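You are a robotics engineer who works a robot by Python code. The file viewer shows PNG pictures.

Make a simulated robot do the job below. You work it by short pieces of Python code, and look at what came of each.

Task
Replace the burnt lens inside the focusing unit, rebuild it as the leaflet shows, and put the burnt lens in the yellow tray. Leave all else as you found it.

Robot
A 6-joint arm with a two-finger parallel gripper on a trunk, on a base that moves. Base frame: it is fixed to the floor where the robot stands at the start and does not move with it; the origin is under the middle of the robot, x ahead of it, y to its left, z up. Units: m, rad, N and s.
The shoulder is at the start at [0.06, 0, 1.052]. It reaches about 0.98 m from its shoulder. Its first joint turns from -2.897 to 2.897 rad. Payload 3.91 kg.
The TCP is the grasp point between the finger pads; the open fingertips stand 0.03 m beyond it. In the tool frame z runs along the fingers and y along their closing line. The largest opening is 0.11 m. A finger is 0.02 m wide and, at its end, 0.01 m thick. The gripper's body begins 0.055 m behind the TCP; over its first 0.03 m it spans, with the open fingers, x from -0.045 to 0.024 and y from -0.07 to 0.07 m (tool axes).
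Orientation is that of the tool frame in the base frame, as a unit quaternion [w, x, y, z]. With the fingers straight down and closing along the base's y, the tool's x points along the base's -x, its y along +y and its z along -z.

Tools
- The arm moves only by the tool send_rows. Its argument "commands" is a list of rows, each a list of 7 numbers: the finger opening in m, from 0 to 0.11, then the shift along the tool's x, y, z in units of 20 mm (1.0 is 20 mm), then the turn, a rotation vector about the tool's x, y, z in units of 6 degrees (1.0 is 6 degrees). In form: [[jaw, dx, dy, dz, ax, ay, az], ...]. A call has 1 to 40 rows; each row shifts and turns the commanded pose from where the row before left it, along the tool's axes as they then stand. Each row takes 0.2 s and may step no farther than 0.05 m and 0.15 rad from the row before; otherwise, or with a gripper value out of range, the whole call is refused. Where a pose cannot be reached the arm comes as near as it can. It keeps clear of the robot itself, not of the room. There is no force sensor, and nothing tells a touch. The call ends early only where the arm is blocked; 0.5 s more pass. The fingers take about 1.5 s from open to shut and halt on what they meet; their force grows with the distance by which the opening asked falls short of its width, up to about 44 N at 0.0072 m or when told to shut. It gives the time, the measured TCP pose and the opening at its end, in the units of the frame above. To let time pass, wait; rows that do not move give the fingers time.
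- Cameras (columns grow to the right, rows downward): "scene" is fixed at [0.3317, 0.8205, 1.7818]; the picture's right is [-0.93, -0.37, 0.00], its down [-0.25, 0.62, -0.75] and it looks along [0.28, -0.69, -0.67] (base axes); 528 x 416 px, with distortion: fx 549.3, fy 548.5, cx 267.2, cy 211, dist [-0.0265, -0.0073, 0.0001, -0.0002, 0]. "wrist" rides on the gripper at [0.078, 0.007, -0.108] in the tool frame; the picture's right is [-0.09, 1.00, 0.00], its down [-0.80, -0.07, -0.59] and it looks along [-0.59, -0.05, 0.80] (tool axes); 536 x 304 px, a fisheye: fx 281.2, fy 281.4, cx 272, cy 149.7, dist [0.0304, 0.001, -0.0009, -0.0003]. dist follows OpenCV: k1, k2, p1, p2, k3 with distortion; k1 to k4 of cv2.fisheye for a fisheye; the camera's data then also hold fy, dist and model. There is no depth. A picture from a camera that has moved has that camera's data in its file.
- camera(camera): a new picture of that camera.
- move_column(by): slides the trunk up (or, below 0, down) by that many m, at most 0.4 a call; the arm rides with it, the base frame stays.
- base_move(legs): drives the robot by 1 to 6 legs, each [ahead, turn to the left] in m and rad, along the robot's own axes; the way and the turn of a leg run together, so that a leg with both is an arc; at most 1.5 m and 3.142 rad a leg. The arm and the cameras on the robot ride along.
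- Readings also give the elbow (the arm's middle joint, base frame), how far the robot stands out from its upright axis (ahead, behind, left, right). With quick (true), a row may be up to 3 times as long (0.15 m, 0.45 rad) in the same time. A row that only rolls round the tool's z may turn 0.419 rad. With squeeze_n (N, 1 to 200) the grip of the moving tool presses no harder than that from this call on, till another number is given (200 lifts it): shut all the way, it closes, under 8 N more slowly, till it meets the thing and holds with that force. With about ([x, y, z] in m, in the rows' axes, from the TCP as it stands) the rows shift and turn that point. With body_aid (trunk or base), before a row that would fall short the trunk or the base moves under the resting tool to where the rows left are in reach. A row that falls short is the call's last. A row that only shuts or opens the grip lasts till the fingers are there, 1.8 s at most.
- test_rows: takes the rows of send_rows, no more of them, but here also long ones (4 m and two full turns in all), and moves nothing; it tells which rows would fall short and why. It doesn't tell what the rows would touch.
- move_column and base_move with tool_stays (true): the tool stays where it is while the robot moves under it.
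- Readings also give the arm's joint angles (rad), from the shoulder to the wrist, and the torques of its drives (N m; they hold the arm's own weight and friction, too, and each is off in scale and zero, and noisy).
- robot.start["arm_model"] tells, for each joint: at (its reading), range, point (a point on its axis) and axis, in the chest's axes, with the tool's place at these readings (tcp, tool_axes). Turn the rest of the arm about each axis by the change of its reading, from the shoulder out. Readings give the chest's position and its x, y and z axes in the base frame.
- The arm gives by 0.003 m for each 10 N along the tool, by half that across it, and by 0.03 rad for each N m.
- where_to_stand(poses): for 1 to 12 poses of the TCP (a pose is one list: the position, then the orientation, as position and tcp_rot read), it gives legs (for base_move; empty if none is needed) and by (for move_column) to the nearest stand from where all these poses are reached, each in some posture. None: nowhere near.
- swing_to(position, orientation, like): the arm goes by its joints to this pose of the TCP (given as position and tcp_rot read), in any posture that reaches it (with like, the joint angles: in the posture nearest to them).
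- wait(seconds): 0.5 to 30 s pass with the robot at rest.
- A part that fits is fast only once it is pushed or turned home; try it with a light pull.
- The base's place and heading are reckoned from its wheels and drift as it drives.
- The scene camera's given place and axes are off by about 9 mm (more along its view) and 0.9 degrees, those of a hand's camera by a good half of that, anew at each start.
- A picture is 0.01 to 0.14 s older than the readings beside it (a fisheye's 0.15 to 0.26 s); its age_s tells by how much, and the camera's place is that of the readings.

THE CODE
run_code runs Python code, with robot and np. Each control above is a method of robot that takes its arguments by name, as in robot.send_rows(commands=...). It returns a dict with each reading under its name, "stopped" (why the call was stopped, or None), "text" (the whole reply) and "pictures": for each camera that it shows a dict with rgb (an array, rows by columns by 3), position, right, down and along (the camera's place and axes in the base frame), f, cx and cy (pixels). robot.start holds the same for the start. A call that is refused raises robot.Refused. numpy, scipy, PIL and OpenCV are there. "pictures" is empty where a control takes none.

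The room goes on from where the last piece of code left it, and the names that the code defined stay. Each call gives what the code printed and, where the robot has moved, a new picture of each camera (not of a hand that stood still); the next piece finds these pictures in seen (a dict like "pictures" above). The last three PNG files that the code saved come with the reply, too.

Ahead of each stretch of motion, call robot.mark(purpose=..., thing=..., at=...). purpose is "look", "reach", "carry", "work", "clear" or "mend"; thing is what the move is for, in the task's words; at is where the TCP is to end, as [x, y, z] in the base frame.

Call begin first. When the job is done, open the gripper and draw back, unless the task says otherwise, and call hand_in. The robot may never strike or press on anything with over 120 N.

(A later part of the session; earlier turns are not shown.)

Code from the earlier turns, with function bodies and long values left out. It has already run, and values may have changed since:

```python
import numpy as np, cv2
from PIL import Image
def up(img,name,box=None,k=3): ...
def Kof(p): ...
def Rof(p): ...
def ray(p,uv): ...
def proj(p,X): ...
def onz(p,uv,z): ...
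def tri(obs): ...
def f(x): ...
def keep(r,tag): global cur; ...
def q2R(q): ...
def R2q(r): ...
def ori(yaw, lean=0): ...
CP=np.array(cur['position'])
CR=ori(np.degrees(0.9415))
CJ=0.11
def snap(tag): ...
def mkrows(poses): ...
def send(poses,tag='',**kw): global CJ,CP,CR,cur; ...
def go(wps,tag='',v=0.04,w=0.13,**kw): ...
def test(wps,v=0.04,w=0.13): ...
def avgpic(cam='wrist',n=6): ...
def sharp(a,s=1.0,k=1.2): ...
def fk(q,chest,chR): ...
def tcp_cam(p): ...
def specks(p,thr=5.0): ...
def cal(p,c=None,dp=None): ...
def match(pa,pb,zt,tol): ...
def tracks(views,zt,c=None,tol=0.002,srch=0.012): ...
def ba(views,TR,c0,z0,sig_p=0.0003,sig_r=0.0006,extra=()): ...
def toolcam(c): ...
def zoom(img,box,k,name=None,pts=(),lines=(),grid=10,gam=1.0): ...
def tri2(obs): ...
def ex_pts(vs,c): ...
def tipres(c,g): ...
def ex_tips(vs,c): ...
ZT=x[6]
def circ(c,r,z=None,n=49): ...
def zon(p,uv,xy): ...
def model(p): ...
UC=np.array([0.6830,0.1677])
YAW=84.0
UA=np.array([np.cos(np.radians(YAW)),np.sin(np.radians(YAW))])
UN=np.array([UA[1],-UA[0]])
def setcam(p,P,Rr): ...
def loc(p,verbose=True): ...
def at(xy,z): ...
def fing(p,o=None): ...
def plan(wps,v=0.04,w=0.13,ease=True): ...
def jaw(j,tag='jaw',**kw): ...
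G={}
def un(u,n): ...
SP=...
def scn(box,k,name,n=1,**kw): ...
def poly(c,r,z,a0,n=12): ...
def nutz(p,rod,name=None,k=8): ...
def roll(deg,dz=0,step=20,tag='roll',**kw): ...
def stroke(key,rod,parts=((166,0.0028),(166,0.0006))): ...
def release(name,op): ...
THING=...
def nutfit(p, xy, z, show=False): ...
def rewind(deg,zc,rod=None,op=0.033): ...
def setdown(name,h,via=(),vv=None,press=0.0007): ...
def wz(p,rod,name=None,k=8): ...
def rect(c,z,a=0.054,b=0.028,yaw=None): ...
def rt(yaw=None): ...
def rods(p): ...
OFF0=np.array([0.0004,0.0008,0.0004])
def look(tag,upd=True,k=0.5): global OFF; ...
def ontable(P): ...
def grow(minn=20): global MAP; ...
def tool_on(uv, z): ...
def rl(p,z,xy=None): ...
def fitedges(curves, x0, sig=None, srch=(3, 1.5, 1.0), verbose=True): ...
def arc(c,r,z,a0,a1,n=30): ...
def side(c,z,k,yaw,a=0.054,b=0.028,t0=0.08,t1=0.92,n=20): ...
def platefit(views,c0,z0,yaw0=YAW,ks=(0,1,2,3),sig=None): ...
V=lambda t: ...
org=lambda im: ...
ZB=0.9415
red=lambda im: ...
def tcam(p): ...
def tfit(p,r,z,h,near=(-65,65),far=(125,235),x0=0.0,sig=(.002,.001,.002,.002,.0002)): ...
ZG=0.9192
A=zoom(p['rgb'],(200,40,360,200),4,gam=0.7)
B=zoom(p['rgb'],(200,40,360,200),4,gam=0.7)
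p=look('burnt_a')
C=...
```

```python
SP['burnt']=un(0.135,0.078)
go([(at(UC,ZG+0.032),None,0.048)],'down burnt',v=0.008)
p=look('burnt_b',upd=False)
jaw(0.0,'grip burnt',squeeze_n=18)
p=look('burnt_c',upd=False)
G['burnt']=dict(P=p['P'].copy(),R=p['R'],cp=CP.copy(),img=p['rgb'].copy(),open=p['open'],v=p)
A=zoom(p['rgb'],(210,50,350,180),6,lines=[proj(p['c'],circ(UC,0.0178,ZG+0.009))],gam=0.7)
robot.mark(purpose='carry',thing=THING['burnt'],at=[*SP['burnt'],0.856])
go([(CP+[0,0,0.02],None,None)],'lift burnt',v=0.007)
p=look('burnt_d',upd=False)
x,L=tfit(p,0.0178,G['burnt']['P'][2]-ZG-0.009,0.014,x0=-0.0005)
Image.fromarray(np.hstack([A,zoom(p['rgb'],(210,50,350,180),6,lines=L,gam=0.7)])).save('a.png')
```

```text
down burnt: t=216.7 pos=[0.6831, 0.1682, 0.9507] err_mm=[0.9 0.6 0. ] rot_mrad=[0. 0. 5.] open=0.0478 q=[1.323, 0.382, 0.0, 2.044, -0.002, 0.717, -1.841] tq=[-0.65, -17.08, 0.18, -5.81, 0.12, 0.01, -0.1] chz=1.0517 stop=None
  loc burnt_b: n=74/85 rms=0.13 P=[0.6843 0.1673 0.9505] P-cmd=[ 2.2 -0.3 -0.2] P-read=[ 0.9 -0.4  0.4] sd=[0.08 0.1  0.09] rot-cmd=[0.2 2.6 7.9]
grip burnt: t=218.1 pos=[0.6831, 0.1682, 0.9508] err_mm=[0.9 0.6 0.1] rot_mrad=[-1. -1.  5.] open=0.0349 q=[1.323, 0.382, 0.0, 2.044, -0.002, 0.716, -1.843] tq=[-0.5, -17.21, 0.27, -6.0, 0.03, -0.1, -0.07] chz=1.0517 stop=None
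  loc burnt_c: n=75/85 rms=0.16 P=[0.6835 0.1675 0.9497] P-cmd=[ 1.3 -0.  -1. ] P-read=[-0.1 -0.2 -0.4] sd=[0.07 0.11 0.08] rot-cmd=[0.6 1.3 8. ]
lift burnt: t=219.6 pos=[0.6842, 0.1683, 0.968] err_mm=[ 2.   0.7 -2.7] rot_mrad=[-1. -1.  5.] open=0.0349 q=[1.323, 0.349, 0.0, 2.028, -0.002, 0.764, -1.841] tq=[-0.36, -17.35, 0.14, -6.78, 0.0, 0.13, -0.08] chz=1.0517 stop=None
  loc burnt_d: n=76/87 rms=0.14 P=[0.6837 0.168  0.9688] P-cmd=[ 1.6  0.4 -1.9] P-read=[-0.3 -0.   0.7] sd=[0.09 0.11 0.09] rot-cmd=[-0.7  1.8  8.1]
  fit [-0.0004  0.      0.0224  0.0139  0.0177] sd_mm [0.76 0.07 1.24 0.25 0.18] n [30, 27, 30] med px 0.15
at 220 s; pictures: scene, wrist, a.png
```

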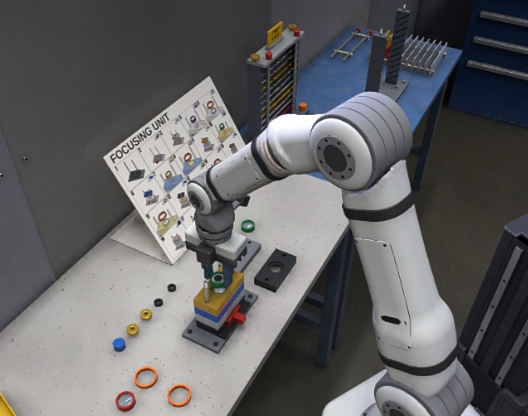

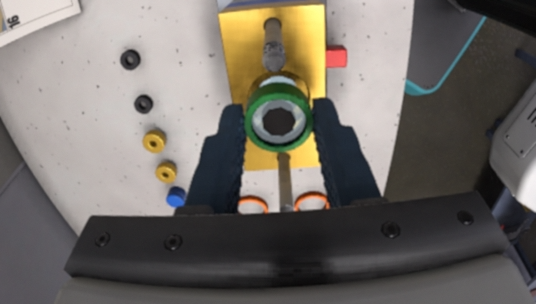

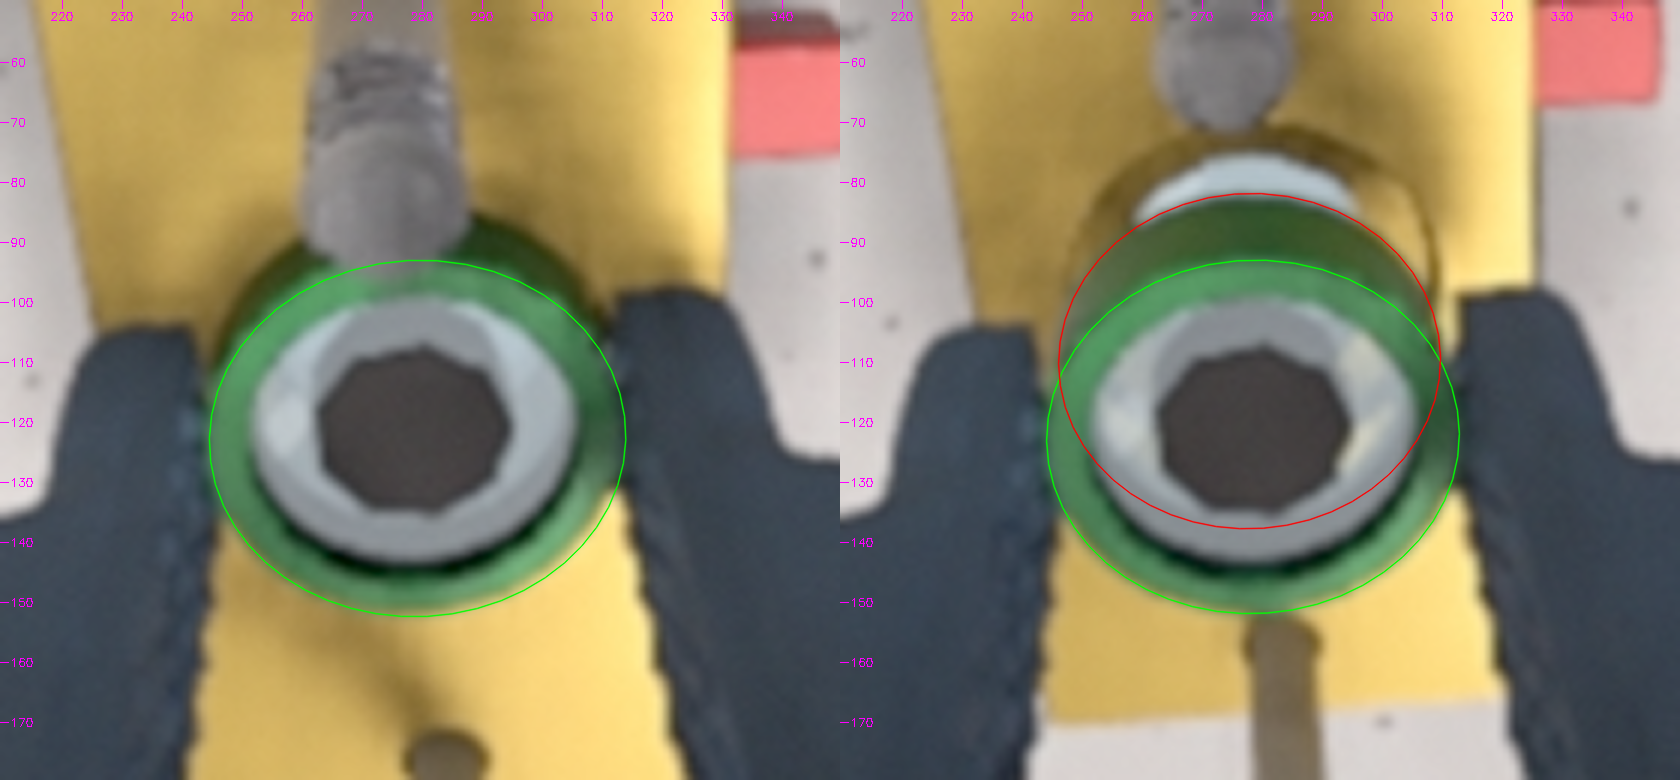

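```python
G['burnt']['h']=0.0363
OFF=OFF0+[0,0.0006,0]
p=setdown('burnt',0.0363,via=[(at(un(0,0.005),1.015),None,None),(at(un(0.04,0.06),1.028),None,None),(at(un(0.128,0.078),0.975),None,None)],vv=[0.025,0.035,0.035],press=0.0004)
p=release('burnt',0.049)
zoom(p['rgb'],(200,40,360,200),4,'a.png',gam=0.7)
vsn=[V('lens1'),V('nutA1'),V('nutA2'),V('nutA_g5')]
for v in vsn: print(proj(v['c'],[0.7405,-0.111,ZT+0.014]))
def wfit(views,xy,z,r,feat=None,sig=None):
    cv=[]
    for v in views:
        d=np.array(xy[:2])-v['c']['position'][:2];a0=np.degrees(np.arctan2(d[1],d[0]))
        cv.append((v['c'],lambda x,a0=a0:arc(x,x[3],x[2],a0-85,a0+85),feat,0))
    return fitedges(cv,[xy[0],xy[1],z,r],sig=sig)
print(tri([(V('lens1')['c'],(195.7,40.0)),(V('nutA2')['c'],(487.5,25))]))
```

```text
to spot: t=222.6 pos=[0.776, 0.2932, 0.8605] err_mm=[ 1.7  0.8 -1.5] rot_mrad=[0. 0. 5.] open=0.0349 q=[1.028, 0.653, 0.0, 1.876, -0.002, 0.613, -1.546] tq=[-0.48, -22.03, 0.36, -5.82, 0.0, 0.06, -0.04] chz=1.0517 stop=None
  loc burnt_above: n=75/95 rms=0.17 P=[0.7748 0.293  0.8605] P-cmd=[ 0.5  0.6 -1.5] P-read=[-1.2  0.1 -0.4] sd=[0.03 0.03 0.03] rot-cmd=[1.7 1.1 6.9]
set burnt: t=223.2 pos=[0.7759, 0.294, 0.8539] err_mm=[ 1.7  0.9 -1.7] rot_mrad=[-1. -1.  5.] open=0.0349 q=[1.026, 0.663, 0.0, 1.878, -0.002, 0.6, -1.546] tq=[-1.09, -20.36, 0.42, -5.55, 0.06, -0.1, 0.0] chz=1.0517 stop=None
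  loc burnt_set: n=70/92 rms=0.19 P=[0.775  0.2939 0.8546] P-cmd=[ 0.8  0.8 -0.9] P-read=[-0.9  0.4  0.7] sd=[0.03 0.03 0.03] rot-cmd=[1.7 0.5 6.6]
release burnt: t=224.0 pos=[0.776, 0.2942, 0.8537] err_mm=[ 1.8  1.1 -1.9] rot_mrad=[-1. -1.  5.] open=0.0489 q=[1.026, 0.663, 0.0, 1.878, -0.002, 0.6, -1.545] tq=[-0.55, -21.5, 0.39, -5.48, -0.01, -0.05, -0.09] chz=1.0517 stop=None
  loc burnt_rel: n=74/94 rms=0.20 P=[0.7752 0.2938 0.8538] P-cmd=[ 1.   0.6 -1.8] P-read=[-0.9  0.1  0.1] sd=[0.03 0.03 0.03] rot-cmd=[1.3 0.4 6.8]
[195.4422  38.0591]
[478.9347  24.0444]
[488.8498  28.3507]
[486.3471  26.3821]
(array([ 0.744 , -0.1128,  0.828 ]), [array([ 0.3, -0.7]), array([ 0.6, -0.3])])
at 224 s; pictures: scene, wrist, a.png
```

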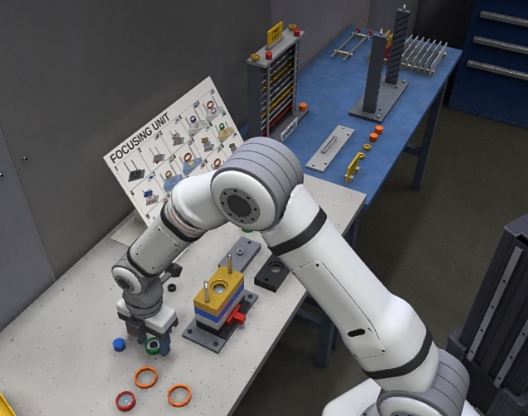

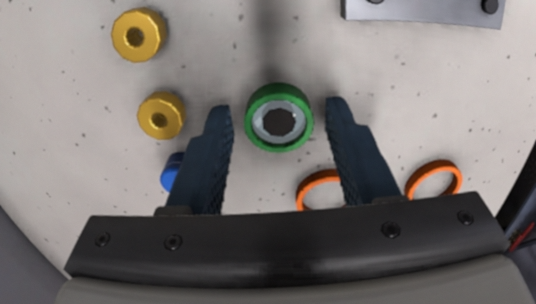

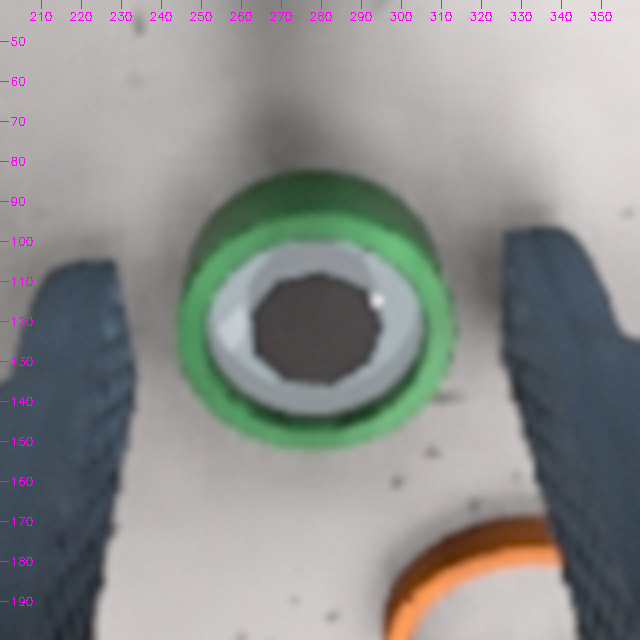

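```python
SP['new']=np.array([0.743,-0.112])
robot.mark(purpose='reach',thing=THING['new'],at=[*SP['new'],0.856])
OFF=OFF0+[0.0008,0,0]
go([(CP+[0,0,0.04],None,None),(at(un(0.125,0.08),0.965),None,None),(at(un(0.03,0.075),1.0),None,0.056)],'pass',v=[0.03,0.04,0.04])
p=look('seat',upd=False)
zoom(p['rgb'],(300,0,460,150),7,'a.png',gam=0.8,lines=[proj(p['c'],circ(UC,0.0185,ZG))])
go([(at(un(-0.12,0.08),0.99),None,None),(at(SP['new']+[0,0.015],0.925),None,None),(at(SP['new'],0.90),None,None),(at(SP['new'],ZT+0.055),None,None)],'to new',v=[0.045,0.045,0.03,0.02])
p=look('new_a')
xn=wfit([p],SP['new'],ZT+0.014,0.0177,sig=[.004,.004,.0002,.0002])
zoom(p['rgb'],(210,30,350,170),7,'b.png',gam=0.8,lines=[proj(p['c'],circ(xn,xn[3],xn[2])),proj(p['c'],circ(xn,xn[3],ZT))])
```

```text
pass: t=226.1 pos=[0.7598, 0.1894, 1.0005] err_mm=[0.3 0.5 0.9] rot_mrad=[-0. -3.  2.] open=0.0559 q=[1.229, 0.436, 0.0, 1.785, 0.0, 0.92, -1.749] tq=[-0.44, -19.01, 0.32, -7.01, -0.08, -0.12, -0.07] chz=1.0517 stop=None
  loc seat: n=82/88 rms=0.18 P=[0.7603 0.1898 0.9997] P-cmd=[0.8 0.9 0.1] P-read=[-0.   0.1 -0.3] sd=[0.11 0.15 0.12] rot-cmd=[2.5 0.4 6.9]
to new: t=228.6 pos=[0.7418, -0.1109, 0.8716] err_mm=[ 0.   1.9 -2.1] rot_mrad=[-1. -1.  2.] open=0.0559 q=[1.691, 0.911, 0.0, 1.299, 0.0, 0.932, -2.211] tq=[-0.53, -27.51, 0.38, -7.18, -0.02, -0.09, -0.02] chz=1.0517 stop=None
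  loc new_a: n=25/88 rms=0.32 P=[ 0.7441 -0.1121  0.8735] P-cmd=[ 2.3  0.7 -0.2] P-read=[ 1.  -1.   2.1] sd=[0.08 0.12 0.12] rot-cmd=[ 1.1 -0.1  8. ]
  fit [ 0.7429 -0.1137  0.8331  0.018 ] sd_mm [0.07 0.2  0.2  0.11] n [30] med px 0.13
at 229 s; pictures: scene, wrist, a.png, b.png
```

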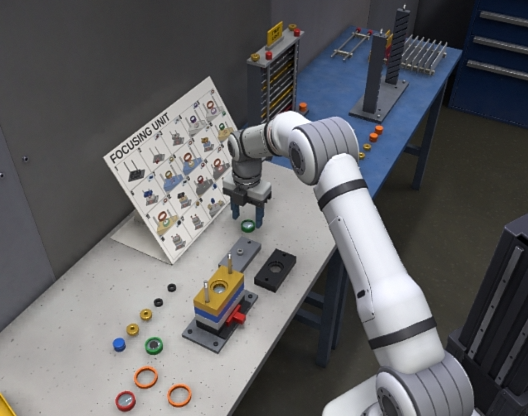

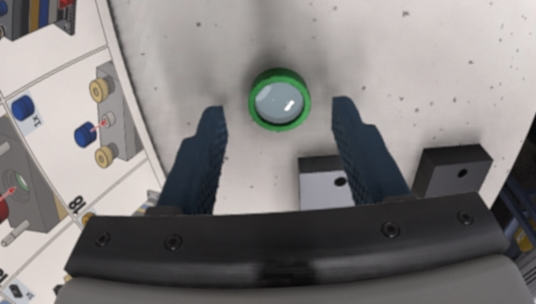

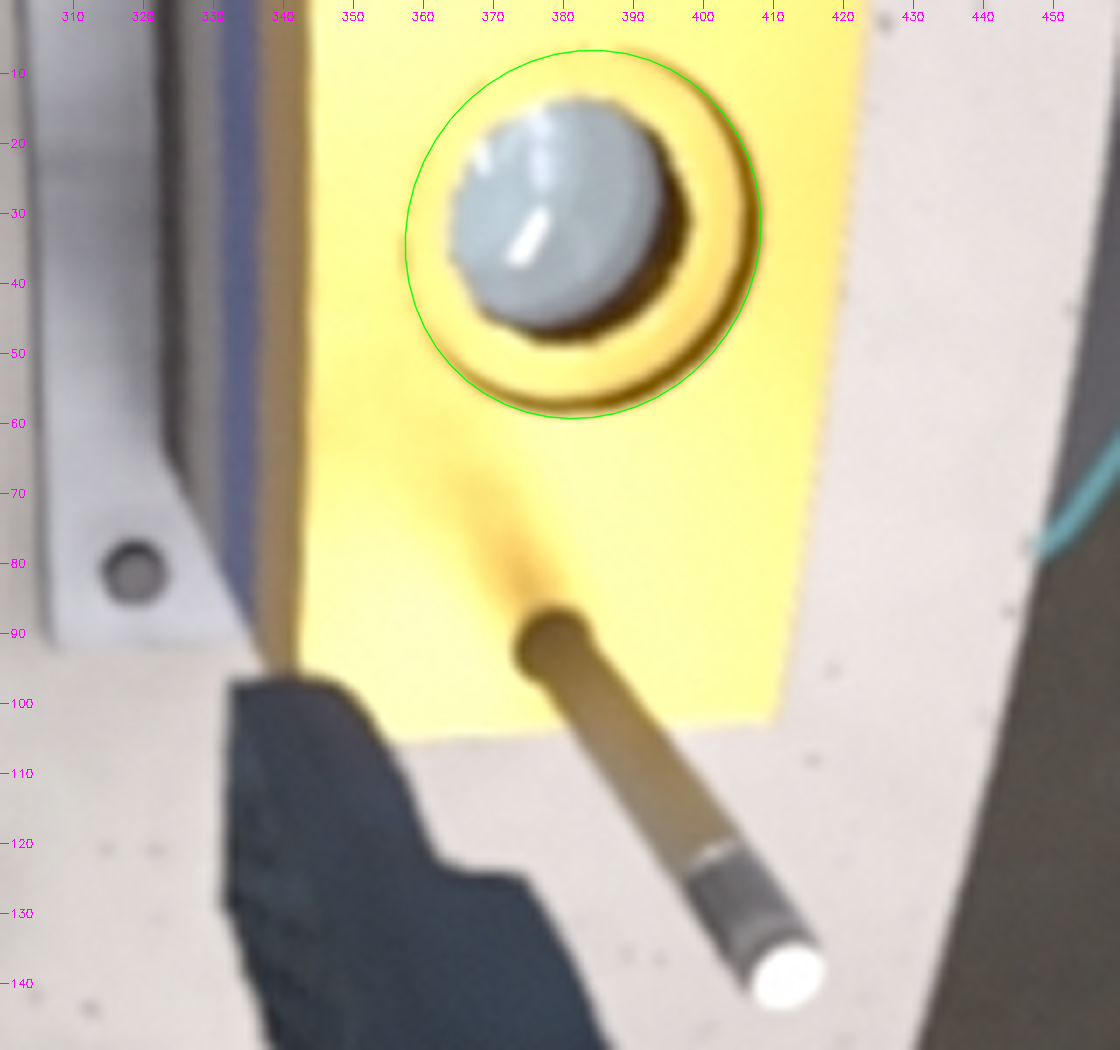

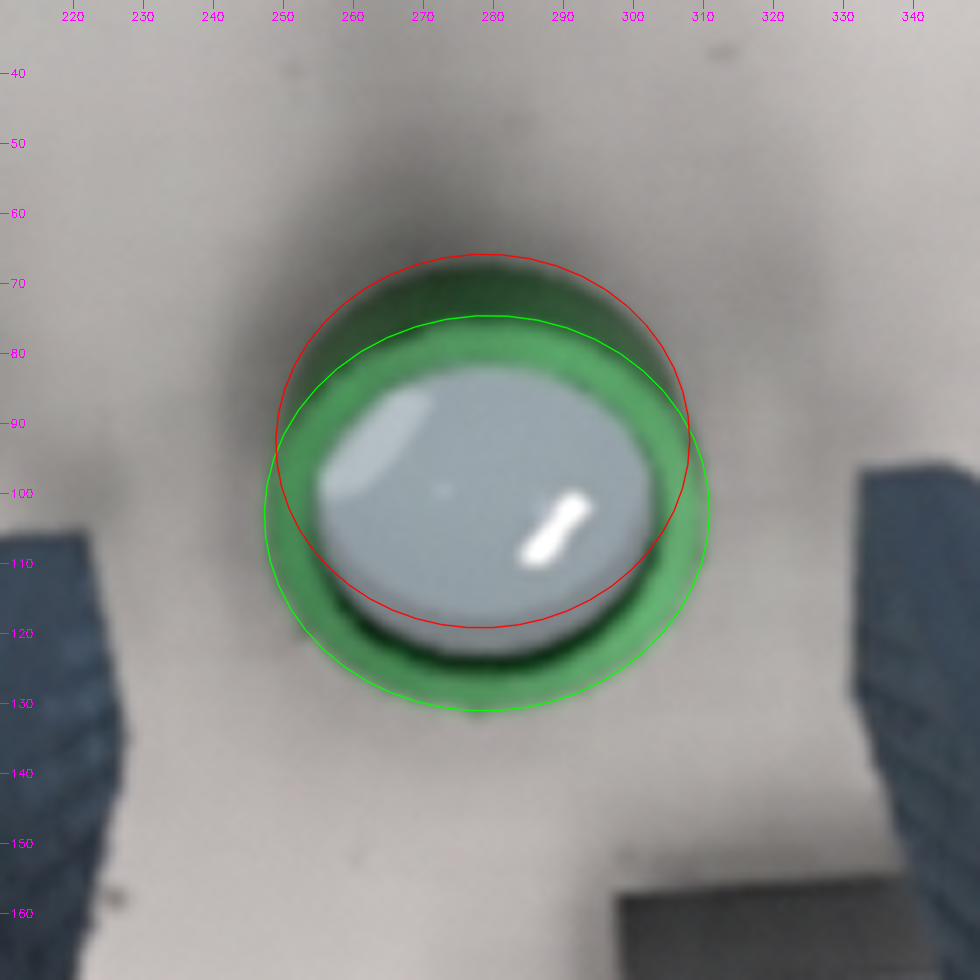

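```python
SP['new']=np.array([0.7429,-0.1134])
go([(at(SP['new'],ZT+0.0372),None,0.048)],'down new',v=0.009)
p=look('new_b',upd=False)
e=np.r_[SP['new'],ZT+0.0372]-p['P'];print(e)
if abs(e[:2]@UA)>0.0012 or abs(e[2])>0.0012: send([(CP+e*0.8,CR,0.044)],'centre')
jaw(0.0,'grip new',squeeze_n=20)
p=look('new_c',upd=False)
G['new']=dict(Pt=p['P'].copy(),img=p['rgb'].copy(),v=p)
x,L=tfit(p,0.0177,p['P'][2]-ZT-0.014,0.014,x0=0,sig=(.002,.001,.0003,.0005,.0002))
zoom(p['rgb'],(210,50,350,180),7,'a.png',lines=L,gam=0.7)
```

```text
down new: t=229.9 pos=[0.7426, -0.1138, 0.8559] err_mm=[ 1.1  0.4 -0.3] rot_mrad=[-0. -3.  2.] open=0.0477 q=[1.695, 0.937, 0.0, 1.295, 0.0, 0.908, -2.215] tq=[-0.55, -26.72, 0.46, -7.17, 0.03, -0.02, -0.09] chz=1.0517 stop=None
  loc new_b: n=20/82 rms=0.32 P=[ 0.7439 -0.1141  0.8552] P-cmd=[ 2.4  0.1 -1. ] P-read=[ 0.9 -0.6 -0.2] sd=[0.07 0.11 0.12] rot-cmd=[2.1 1.1 9.9]
[-0.001   0.0007  0.0011]
grip new: t=231.1 pos=[0.7421, -0.1146, 0.8551] err_mm=[ 0.6 -0.4 -1.1] rot_mrad=[-1. -1.  2.] open=0.0347 q=[1.695, 0.939, 0.0, 1.293, 0.0, 0.909, -2.215] tq=[-0.38, -27.29, 0.34, -6.99, 0.09, 0.01, -0.09] chz=1.0517 stop=None
  loc new_c: n=21/87 rms=0.28 P=[ 0.7439 -0.1145  0.8553] P-cmd=[ 2.3 -0.3 -0.9] P-read=[ 0.8 -0.1  0.2] sd=[0.07 0.09 0.11] rot-cmd=[2.1 0.3 8.9]
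  fit [-0.0014  0.0001  0.0222  0.014   0.0177] sd_mm [0.18 0.06 0.29 0.16 0.05] n [30, 29, 30] med px 0.11
at 231 s; pictures: scene, wrist, a.png
```

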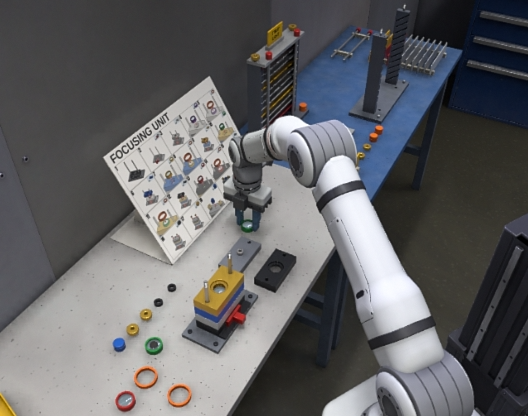

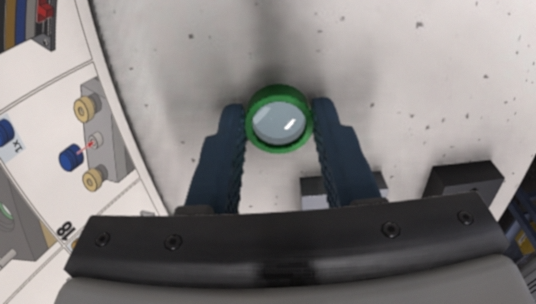

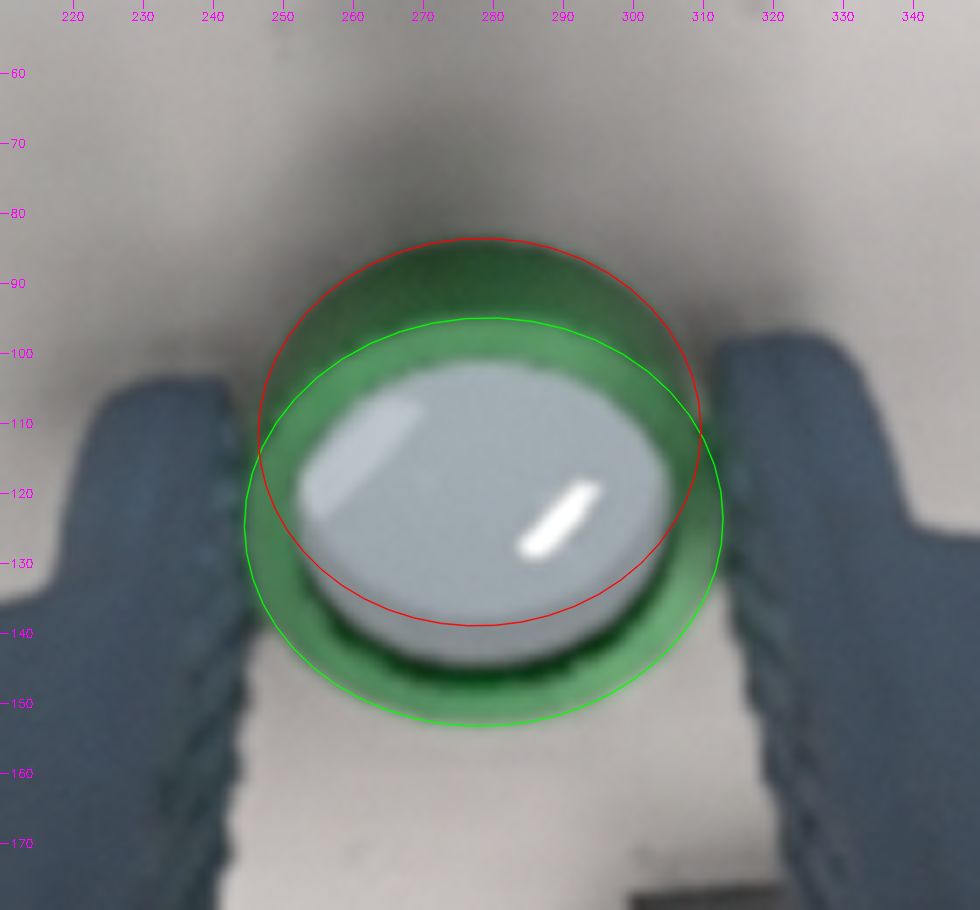

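```python
def gos(wps,tag='',v=0.04,w=0.13,**kw):
    ps=plan(wps,v,w);return send(ps+[ps[-1]],tag,**kw)
def servo(T,tag,tol=0.0004,n=3,ztol=0.0012):
    p=look(tag,upd=False)
    for i in range(n):
        e=np.array(T)-p['P']
        if np.hypot(e[0],e[1])<tol and abs(e[2])<ztol: break
        if abs(e[2])<ztol: e[2]=0
        send([(CP+e*0.9,CR,CJ)]*2,'trim')
        p=look(tag+str(i),upd=False)
    print('   left mm',np.round((np.array(T)-p['P'])*1000,2))
    return p
robot.mark(purpose='carry',thing=THING['new'],at=[*UC,0.9497])
Tn=np.array([0.6832,0.1677])-0.0014*UA
OFF=np.array([0.0008,0.0003,0.0])
gos([(CP+[0,0,0.04],None,None),(at(un(-0.2,0.07),0.98),None,None),(at(un(-0.08,0.02),1.032),None,None),(at(un(-0.01,0),1.03),None,None),(at(Tn,1.005),None,None),(at(Tn,0.97),None,None),(at(Tn,0.9585),None,None)],'carry new',v=[0.025,0.04,0.04,0.04,0.03,0.022,0.009])
p=servo([*Tn,0.958],'new_h')
x,L=tfit(p,0.0177,0.0222,0.014,x0=-0.0014,sig=(.002,.001,.0003,.0005,.0002))
zoom(p['rgb'],(210,50,350,180),7,'a.png',lines=L+[proj(p['c'],circ(UC,0.0185,ZG))],gam=0.8)
```

```text
carry new: t=234.7 pos=[0.6832, 0.1664, 0.958] err_mm=[ 0.9  0.4 -0.5] rot_mrad=[-1. -1.  2.] open=0.0347 q=[1.326, 0.37, 0.0, 2.037, 0.0, 0.735, -1.847] tq=[-0.43, -16.98, 0.52, -6.53, 0.17, -0.11, -0.18] chz=1.0517 stop=None
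  loc new_h: n=76/86 rms=0.16 P=[0.6833 0.1662 0.9578] P-cmd=[ 1.1  0.1 -0.7] P-read=[-0.7  0.4  1.2] sd=[0.08 0.1  0.09] rot-cmd=[0.5 0.9 7.7]
   left mm [-0.29  0.15  0.21]
  fit [-0.0013  0.      0.0222  0.0137  0.0177] sd_mm [0.19 0.06 0.29 0.19 0.05] n [30, 30, 27] med px 0.15
at 235 s; pictures: scene, wrist, a.png
```

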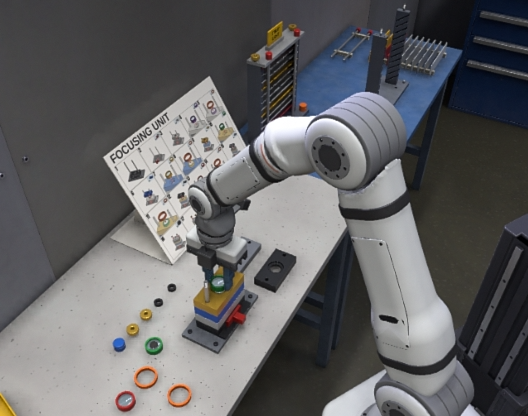

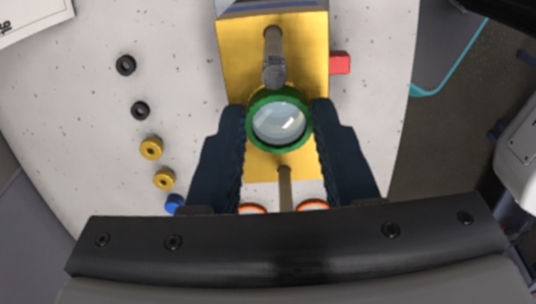

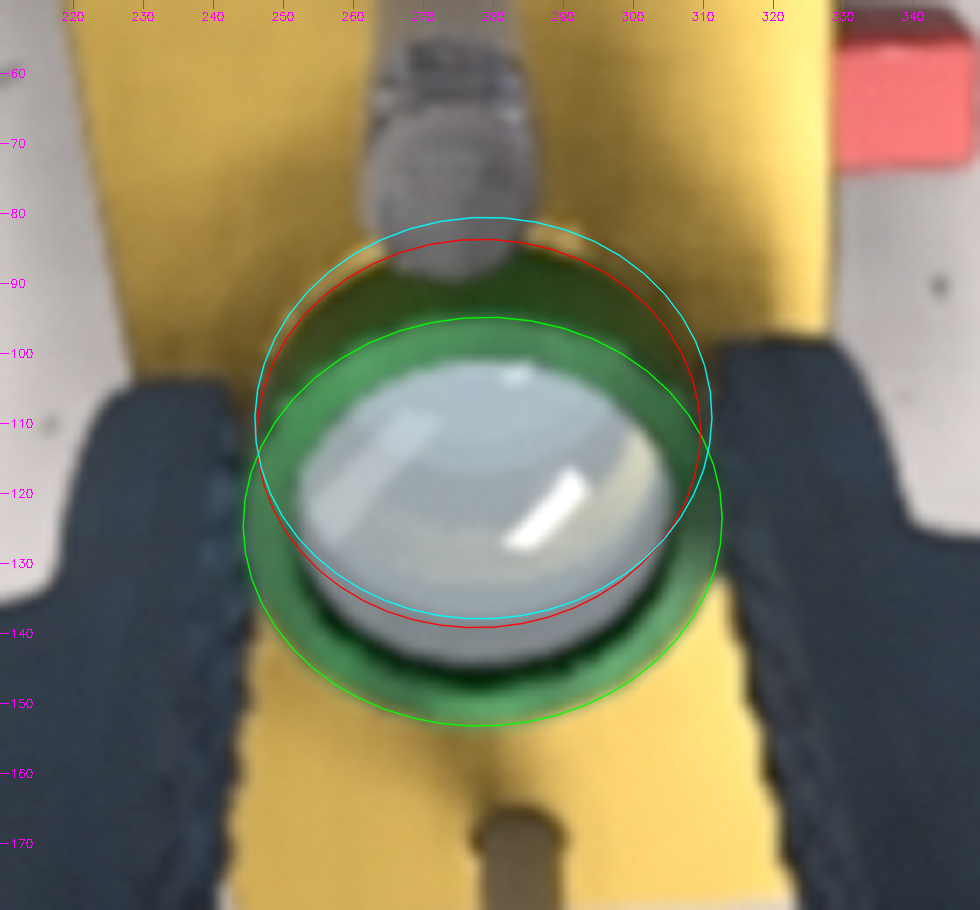

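```python
gos([(CP+[-0.0001,0.0001,-0.0098],None,None)],'seat new',v=0.003)
p=look('new_in',upd=False)
x,L=tfit(p,0.0177,0.0222,0.009,x0=-0.0014,sig=(.002,.001,.0003,.0005,.0002))
A=zoom(p['rgb'],(210,50,350,180),6,lines=[proj(p['c'],circ(UC,0.0178,ZG+0.009))],gam=0.8)
v=G['burnt']['v'];B=zoom(v['rgb'],(210,50,350,180),6,lines=[proj(v['c'],circ(UC,0.0178,ZG+0.009))],gam=0.8)
Image.fromarray(np.hstack([A,B])).save('a.png')
```

```text
seat new: t=236.2 pos=[0.6811, 0.166, 0.9508] err_mm=[-1.1 -0.1  2.1] rot_mrad=[-0. -3.  2.] open=0.0347 q=[1.328, 0.38, 0.0, 2.044, 0.0, 0.716, -1.848] tq=[-0.1, -17.0, 0.27, -5.62, -0.02, -0.02, -0.1] chz=1.0517 stop=None
  loc new_in: n=79/87 rms=0.16 P=[0.683  0.166  0.9502] P-cmd=[ 0.9 -0.1  1.5] P-read=[ 0.6 -0.  -0.2] sd=[0.07 0.1  0.08] rot-cmd=[-0.1 -0.   8. ]
  fit [-0.0013  0.0001  0.0222  0.0106  0.0177] sd_mm [0.19 0.06 0.29 0.27 0.06] n [30, 27, 20] med px 0.21
at 236 s; pictures: scene, wrist, a.png
```

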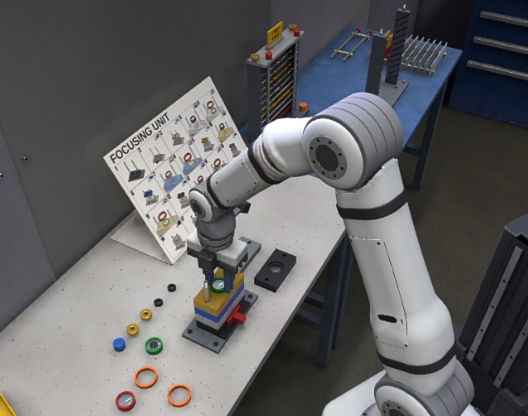

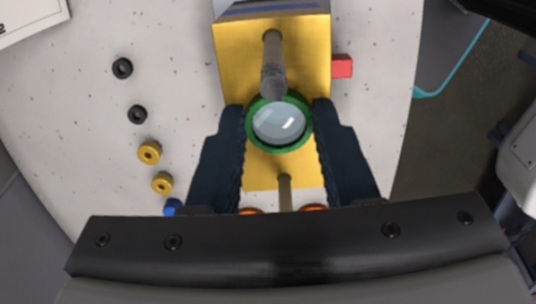

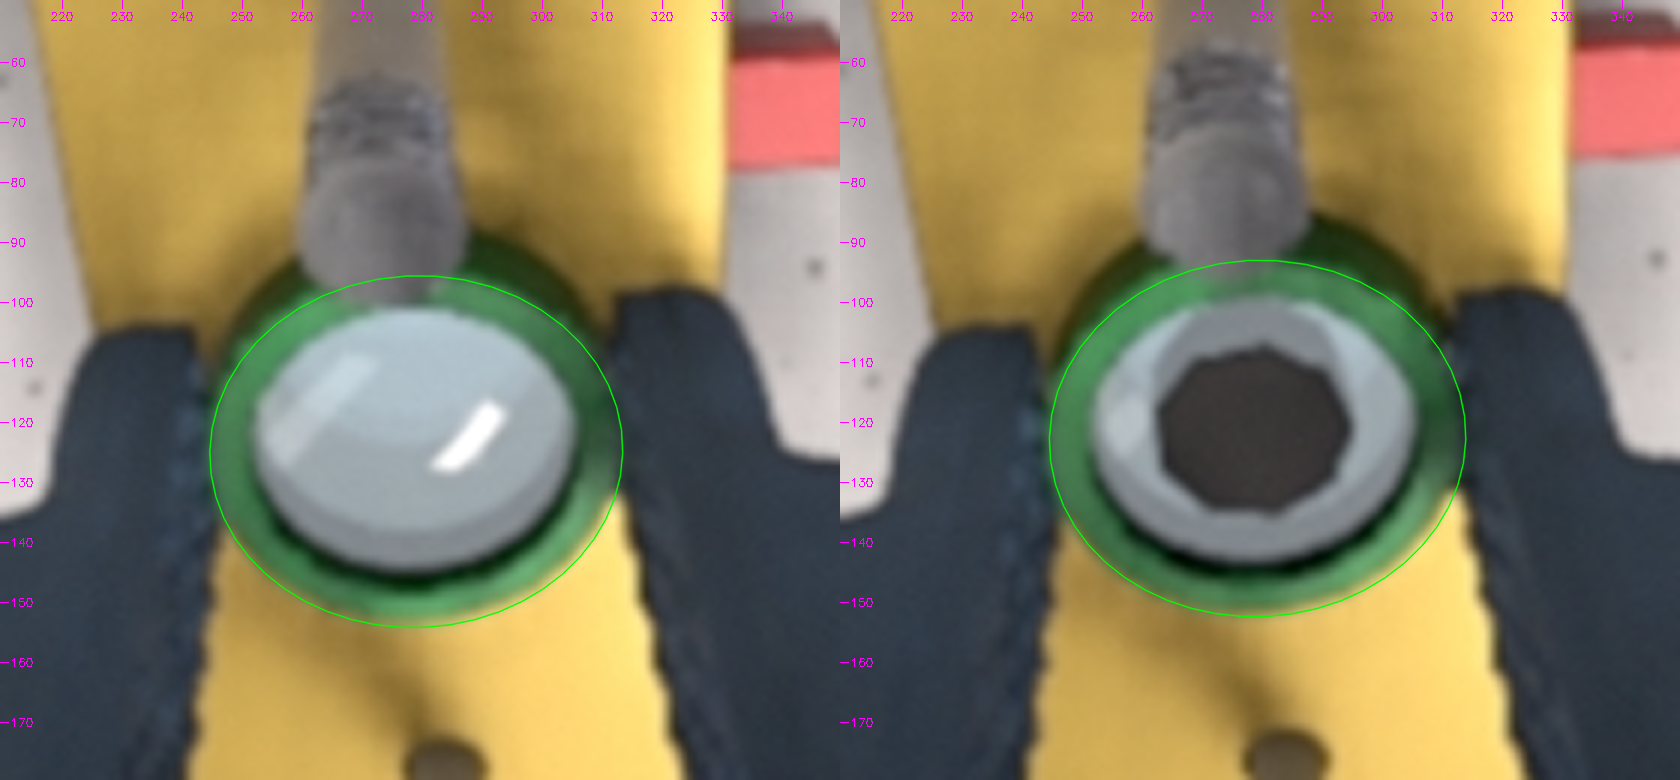

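```python
robot.mark(purpose='work',thing=THING['new'],at=[*Tn,0.9495])
gos([(CP+[0,0,-0.0025],None,None)],'press new',v=0.003)
p=look('new_in2',upd=False)
A=zoom(p['rgb'],(210,50,350,180),6,'a.png',lines=[proj(p['c'],circ(UC,0.0178,ZG+0.009))],gam=0.8)
x,L=tfit(p,0.0177,0.0222,0.009,x0=-0.0014,sig=(.002,.001,.0003,.0005,.0002))
```

```text
press new: t=236.9 pos=[0.6808, 0.1659, 0.9508] err_mm=[-1.4 -0.2  4.6] rot_mrad=[-0. -3.  2.] open=0.0347 q=[1.328, 0.382, 0.0, 2.042, 0.002, 0.716, -1.85] tq=[0.4, -12.13, 0.57, -4.64, -0.46, -0.51, -0.04] chz=1.0523 stop=None
  loc new_in2: n=75/87 rms=0.16 P=[0.6827 0.166  0.9502] P-cmd=[ 0.6 -0.1  4. ] P-read=[ 0.6 -0.  -0.1] sd=[0.07 0.11 0.09] rot-cmd=[-0.3 -1.4  8.2]
  fit [-0.0013  0.      0.0222  0.0105  0.0177] sd_mm [0.19 0.07 0.29 0.28 0.06] n [30, 26, 19] med px 0.22
at 237 s; pictures: scene, wrist, a.png
```

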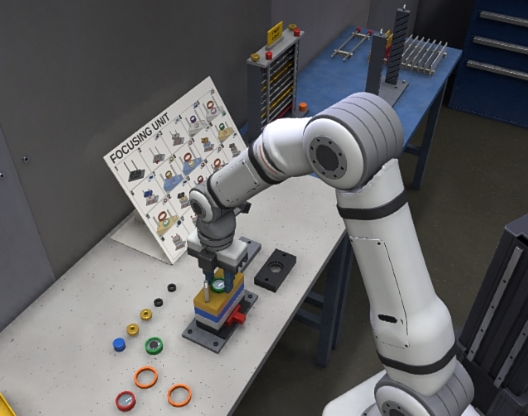

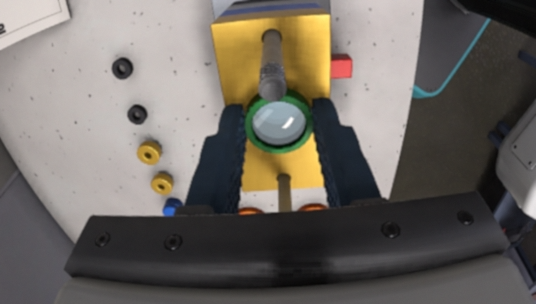

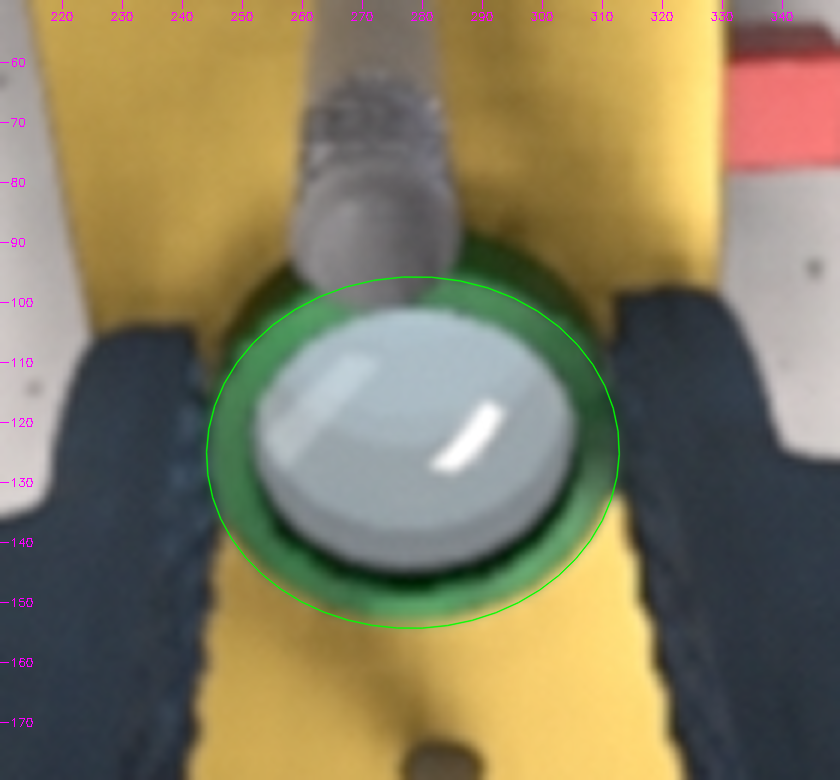

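```python
def letgo(name,op,ease=0.0):
    robot.mark(purpose='clear',thing=THING[name],at=[float(CP[0]),float(CP[1]),float(CP[2]+0.05)])
    ps=[(CP+[0,0,ease],CR,CJ)] if ease else []
    send(ps+[(CP+[0,0,ease],CR,op)],'let go '+name)
    return look(name+'_go',upd=False)
def ringfit(v,xy,z0=ZT,h=0.008,r=0.0227,sig=(.003,.003,.0003,.002,.001),hb=True):
    d=np.array(xy[:2])-v['c']['position'][:2];a0=np.degrees(np.arctan2(d[1],d[0]));c=v['c']
    x=fitedges([(c,lambda x:arc(x,x[4],x[2]+x[3],a0-75,a0+75),None,0),(c,lambda x:arc(x,x[4],x[2]+x[3],a0+125,a0+235),None,0),(c,lambda x:arc(x,x[4],x[2],a0+140,a0+220),None,0)],[xy[0],xy[1],z0,h,r],sig=sig)
    return x,[proj(c,circ(x,x[4],x[2]+x[3])),proj(c,circ(x,x[4],x[2]))]
for nme in('ring2','ring1'):
    v=G[nme]['vt'];x,L=ringfit(v,v['P'][:2]+0.0008*UA);G[nme]['xy']=x[:2]
v=G['red']['vt'];x,L=ringfit(v,v['P'][:2]+0.0008*UA,h=0.014,r=0.0177);G['red']['xy']=x[:2]
v=G['burnt']['vt'];x,L=ringfit(v,v['P'][:2]+0.0004*UA,h=0.014,r=0.0177);G['burnt']['xy']=x[:2]
p=letgo('new',0.049,0.004)
A=zoom(p['rgb'],(210,50,350,180),6,lines=[proj(p['c'],circ(UC,0.0178,ZG+0.009))],gam=0.8)
xl=wfit([p],UC,ZG+0.009,0.0177,sig=[.002,.002,.0001,.0001]);LC2=xl[:2]
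robot.mark(purpose='reach',thing=THING['ring2'],at=[*G['ring2']['xy'],0.851])
OFF=np.array([0.0,0.0005,0.0]);xy=G['ring2']['xy']
gos([(CP+[0,0,0.02],None,None),(at(UC,1.024),None,0.058),(at(un(0.11,-0.018),1.022),None,None),(at(un(0.195,-0.03),0.96),None,None),(at(xy,0.89),None,None),(at(xy,ZT+0.044),None,None)],'to ring2',v=[0.015,0.03,0.04,0.04,0.04,0.016])
p=look('ring2_p')
x,L=ringfit(p,xy);xy=x[:2]
B=zoom(p['rgb'],(210,50,350,180),6,lines=L,gam=0.8)
Image.fromarray(np.hstack([A,B])).save('a.png')
```

```text
fit [0.6732 0.3713 0.8191 0.0073 0.0227] sd_mm [0.06 0.19 0.3  0.15 0.07] n [30, 29, 30] med px 0.11
  fit [0.7527 0.3627 0.8191 0.0074 0.0227] sd_mm [0.05 0.19 0.3  0.15 0.07] n [30, 30, 30] med px 0.13
  fit [0.7599 0.4222 0.8191 0.0134 0.0177] sd_mm [0.06 0.18 0.3  0.18 0.07] n [30, 30, 30] med px 0.14
  fit [0.775  0.2936 0.8191 0.0139 0.0176] sd_mm [0.06 0.18 0.3  0.13 0.06] n [30, 30, 30] med px 0.11
let go new: t=237.8 pos=[0.6808, 0.1658, 0.9506] err_mm=[-1.4 -0.3  0.4] rot_mrad=[-0. -3.  2.] open=0.0487 q=[1.328, 0.38, 0.0, 2.044, 0.0, 0.716, -1.848] tq=[-0.65, -16.83, 0.41, -5.8, 0.08, -0.03, -0.05] chz=1.0521 stop=None
  loc new_go: n=68/84 rms=0.14 P=[0.6828 0.1658 0.9499] P-cmd=[ 0.6 -0.3 -0.3] P-read=[ 0.6 -0.1 -0.2] sd=[0.08 0.11 0.09] rot-cmd=[0.9 0.2 8. ]
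  fit [0.6829 0.1668 0.9282 0.0179] sd_mm [0.06 0.17 0.1  0.11] n [30] med px 0.12
to ring2: t=241.1 pos=[0.673, 0.3712, 0.8633] err_mm=[-0.2  0.4  0.2] rot_mrad=[-0. -3.  2.] open=0.0579 q=[0.862, 0.492, 0.0, 2.211, 0.0, 0.438, -1.382] tq=[-0.68, -16.84, 0.35, -4.52, 0.07, -0.08, 0.0] chz=1.0521 stop=None
  loc ring2_p: n=51/68 rms=0.22 P=[0.6732 0.3705 0.8623] P-cmd=[ 0.  -0.3 -0.8] P-read=[-0.2 -0.9 -0.3] sd=[0.04 0.05 0.06] rot-cmd=[ 1.3 -0.2  7.6]
  fit [0.6732 0.3712 0.8191 0.0076 0.0226] sd_mm [0.06 0.18 0.3  0.19 0.08] n [30, 30, 30] med px 0.14
at 241 s; pictures: scene, wrist, a.png
```

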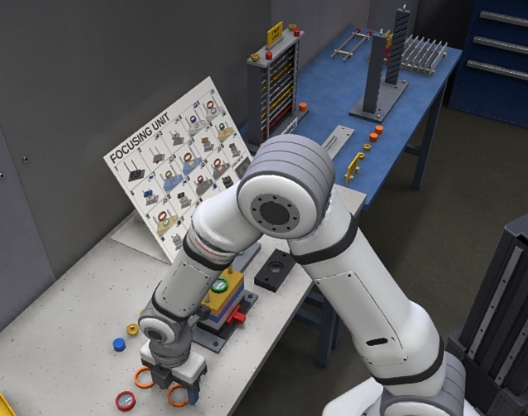

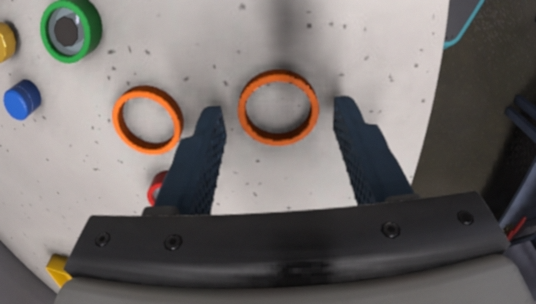

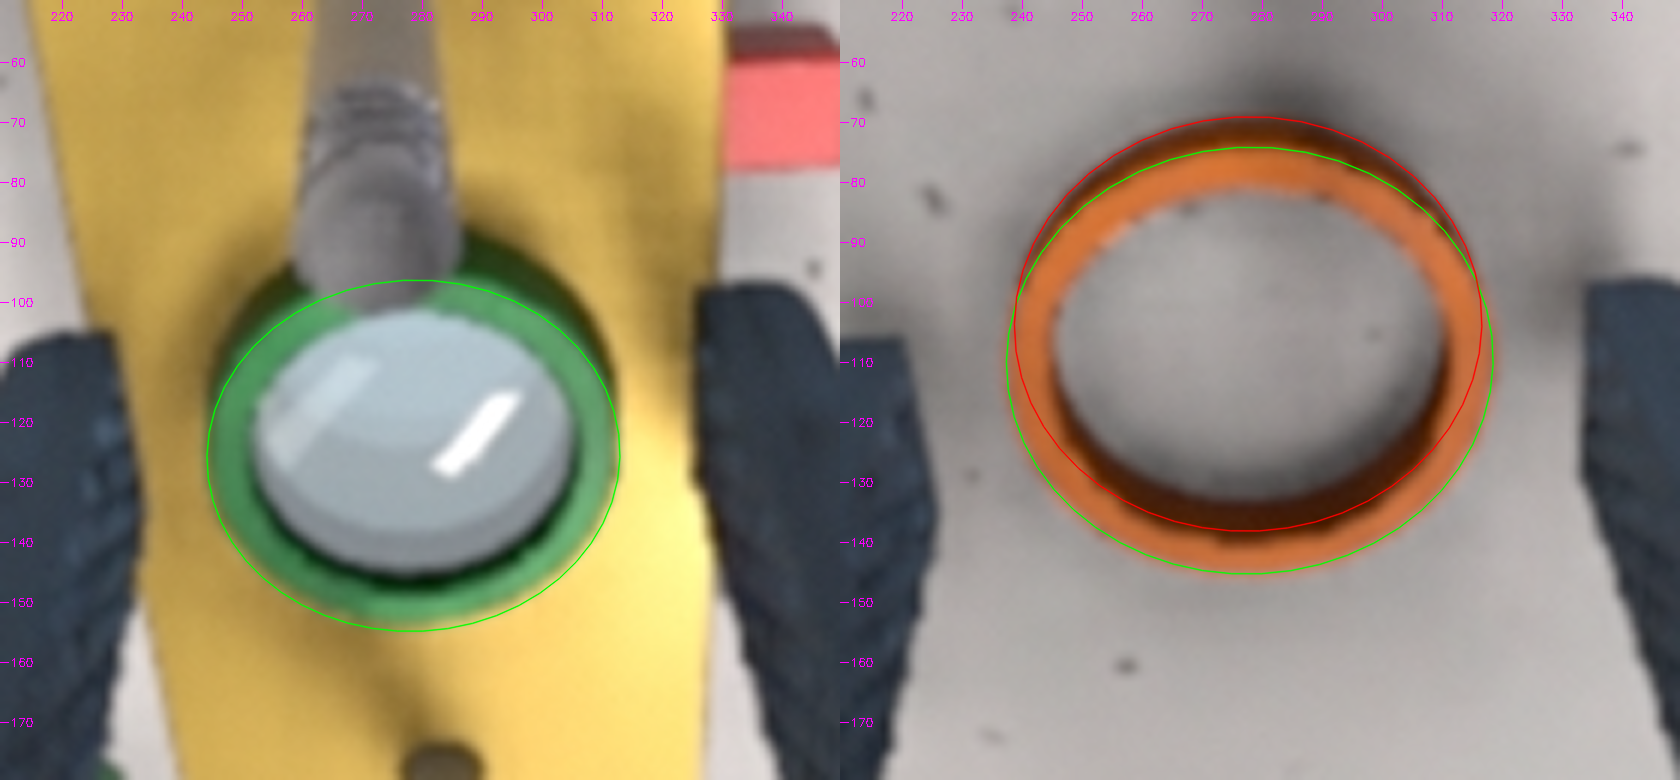

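```python
LC2=np.array([0.6829,0.1672])
def pick(name,xy,h,op,sq,v=0.008):
    gos([(at(xy,ZT+h),None,op)],'down '+name,v=v)
    p=look(name+'_p2',upd=False)
    e=np.r_[xy,ZT+h]-p['P'];print('   off',np.round(e*1000,1))
    if abs(e[:2]@UA)>0.0015 or abs(e[:2]@UN)>0.002 or abs(e[2])>0.0012: send([(CP+e*0.8,CR,CJ)],'centre')
    jaw(0.0,'grip '+name,squeeze_n=sq)
    return look(name+'_p3',upd=False)
p=pick('ring2',xy,0.032,0.056,18)
hh=p['P'][2]-ZT
xi,L=tfit(p,0.0227,hh-0.0077,0.0077,x0=0,sig=(.002,.001,.0002,.0005,.0002))
A=zoom(p['rgb'],(210,50,350,180),6,lines=L,gam=0.8)
robot.mark(purpose='carry',thing=THING['ring2'],at=[*UC,ZG+hh])
def tcp_for(c,xi): return np.array(c[:2])+xi[0]*UA+xi[1]*UN   # tool x = -UA, tool y = -UN
print(ori(YAW).as_matrix())
T=tcp_for(LC2,xi);zh=ZG+0.009+hh+0.0022
OFF=np.array([0.0008,0.0002,-0.0004])
gos([(CP+[0,0,0.04],None,None),(at(un(0.19,-0.028),0.96),None,None),(at(un(0.10,-0.014),1.028),None,None),(at(un(0.01,0),1.026),None,None),(at(T,1.005),None,None),(at(T,zh+0.012),None,None),(at(T,zh),None,None)],'carry ring2',v=[0.025,0.04,0.04,0.04,0.03,0.022,0.009])
p=look('ring2_h0',upd=False)
xi2,L=tfit(p,0.0227,xi[2],0.0077,x0=xi[0],sig=(.002,.001,.0002,.0005,.0002))
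B=zoom(p['rgb'],(210,50,350,180),6,lines=L+[proj(p['c'],circ(LC2,0.0177,ZG+0.009))],gam=0.8)
Image.fromarray(np.hstack([A,B])).save('a.png');print(T,zh,np.r_[T,zh]-p['P'])
```

```text
down ring2: t=242.1 pos=[0.6747, 0.3706, 0.8512] err_mm=[ 1.7 -0.3 -0.1] rot_mrad=[-1. -1.  2.] open=0.056 q=[0.86, 0.52, 0.0, 2.208, 0.0, 0.414, -1.381] tq=[-0.68, -18.02, 0.37, -3.92, 0.04, -0.06, -0.12] chz=1.0521 stop=None
  loc ring2_p2: n=48/64 rms=0.25 P=[0.6743 0.371  0.8506] P-cmd=[ 1.3  0.  -0.8] P-read=[-0.5  0.4 -0.8] sd=[0.04 0.04 0.06] rot-cmd=[1.8 1.6 7.6]
   off [-1.1  0.2  0.5]
grip ring2: t=243.3 pos=[0.6749, 0.3708, 0.8517] err_mm=[ 1.9 -0.1  0.4] rot_mrad=[-1. -1.  2.] open=0.0444 q=[0.86, 0.52, 0.0, 2.206, 0.0, 0.415, -1.381] tq=[-0.79, -17.99, 0.34, -4.13, 0.05, 0.11, -0.02] chz=1.0521 stop=None
  loc ring2_p3: n=51/65 rms=0.24 P=[0.6744 0.3711 0.8504] P-cmd=[ 1.4  0.1 -1. ] P-read=[-0.6  0.3 -1.5] sd=[0.03 0.04 0.06] rot-cmd=[2.2 1.8 7.5]
  fit [-0.0001  0.0001  0.0236  0.0076  0.0226] sd_mm [0.13 0.06 0.2  0.2  0.05] n [30, 30, 30] med px 0.16
[[-0.1045 -0.9945  0.    ]
 [-0.9945  0.1045  0.    ]
 [-0.      0.     -1.    ]]
carry ring2: t=246.4 pos=[0.6837, 0.1666, 0.9625] err_mm=[ 1.5 -0.3  0.5] rot_mrad=[-1. -1.  2.] open=0.0446 q=[1.325, 0.363, 0.0, 2.032, -0.002, 0.747, -1.845] tq=[-0.78, -17.46, 0.28, -6.42, 0.03, 0.05, -0.07] chz=1.0521 stop=None
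  loc ring2_h0: n=75/85 rms=0.17 P=[0.6839 0.1664 0.9618] P-cmd=[ 1.7 -0.5 -0.2] P-read=[-0.2 -0.4 -0.3] sd=[0.08 0.1  0.09] rot-cmd=[0.4 1.6 7.7]
  fit [-0.0003  0.0001  0.0236  0.0085  0.0225] sd_mm [0.13 0.05 0.2  0.25 0.05] n [30, 30, 23] med px 0.16
[0.683  0.1671] 0.9616466500309458 [-0.0009  0.0007 -0.0002]
at 246 s; pictures: scene, wrist, a.png
```

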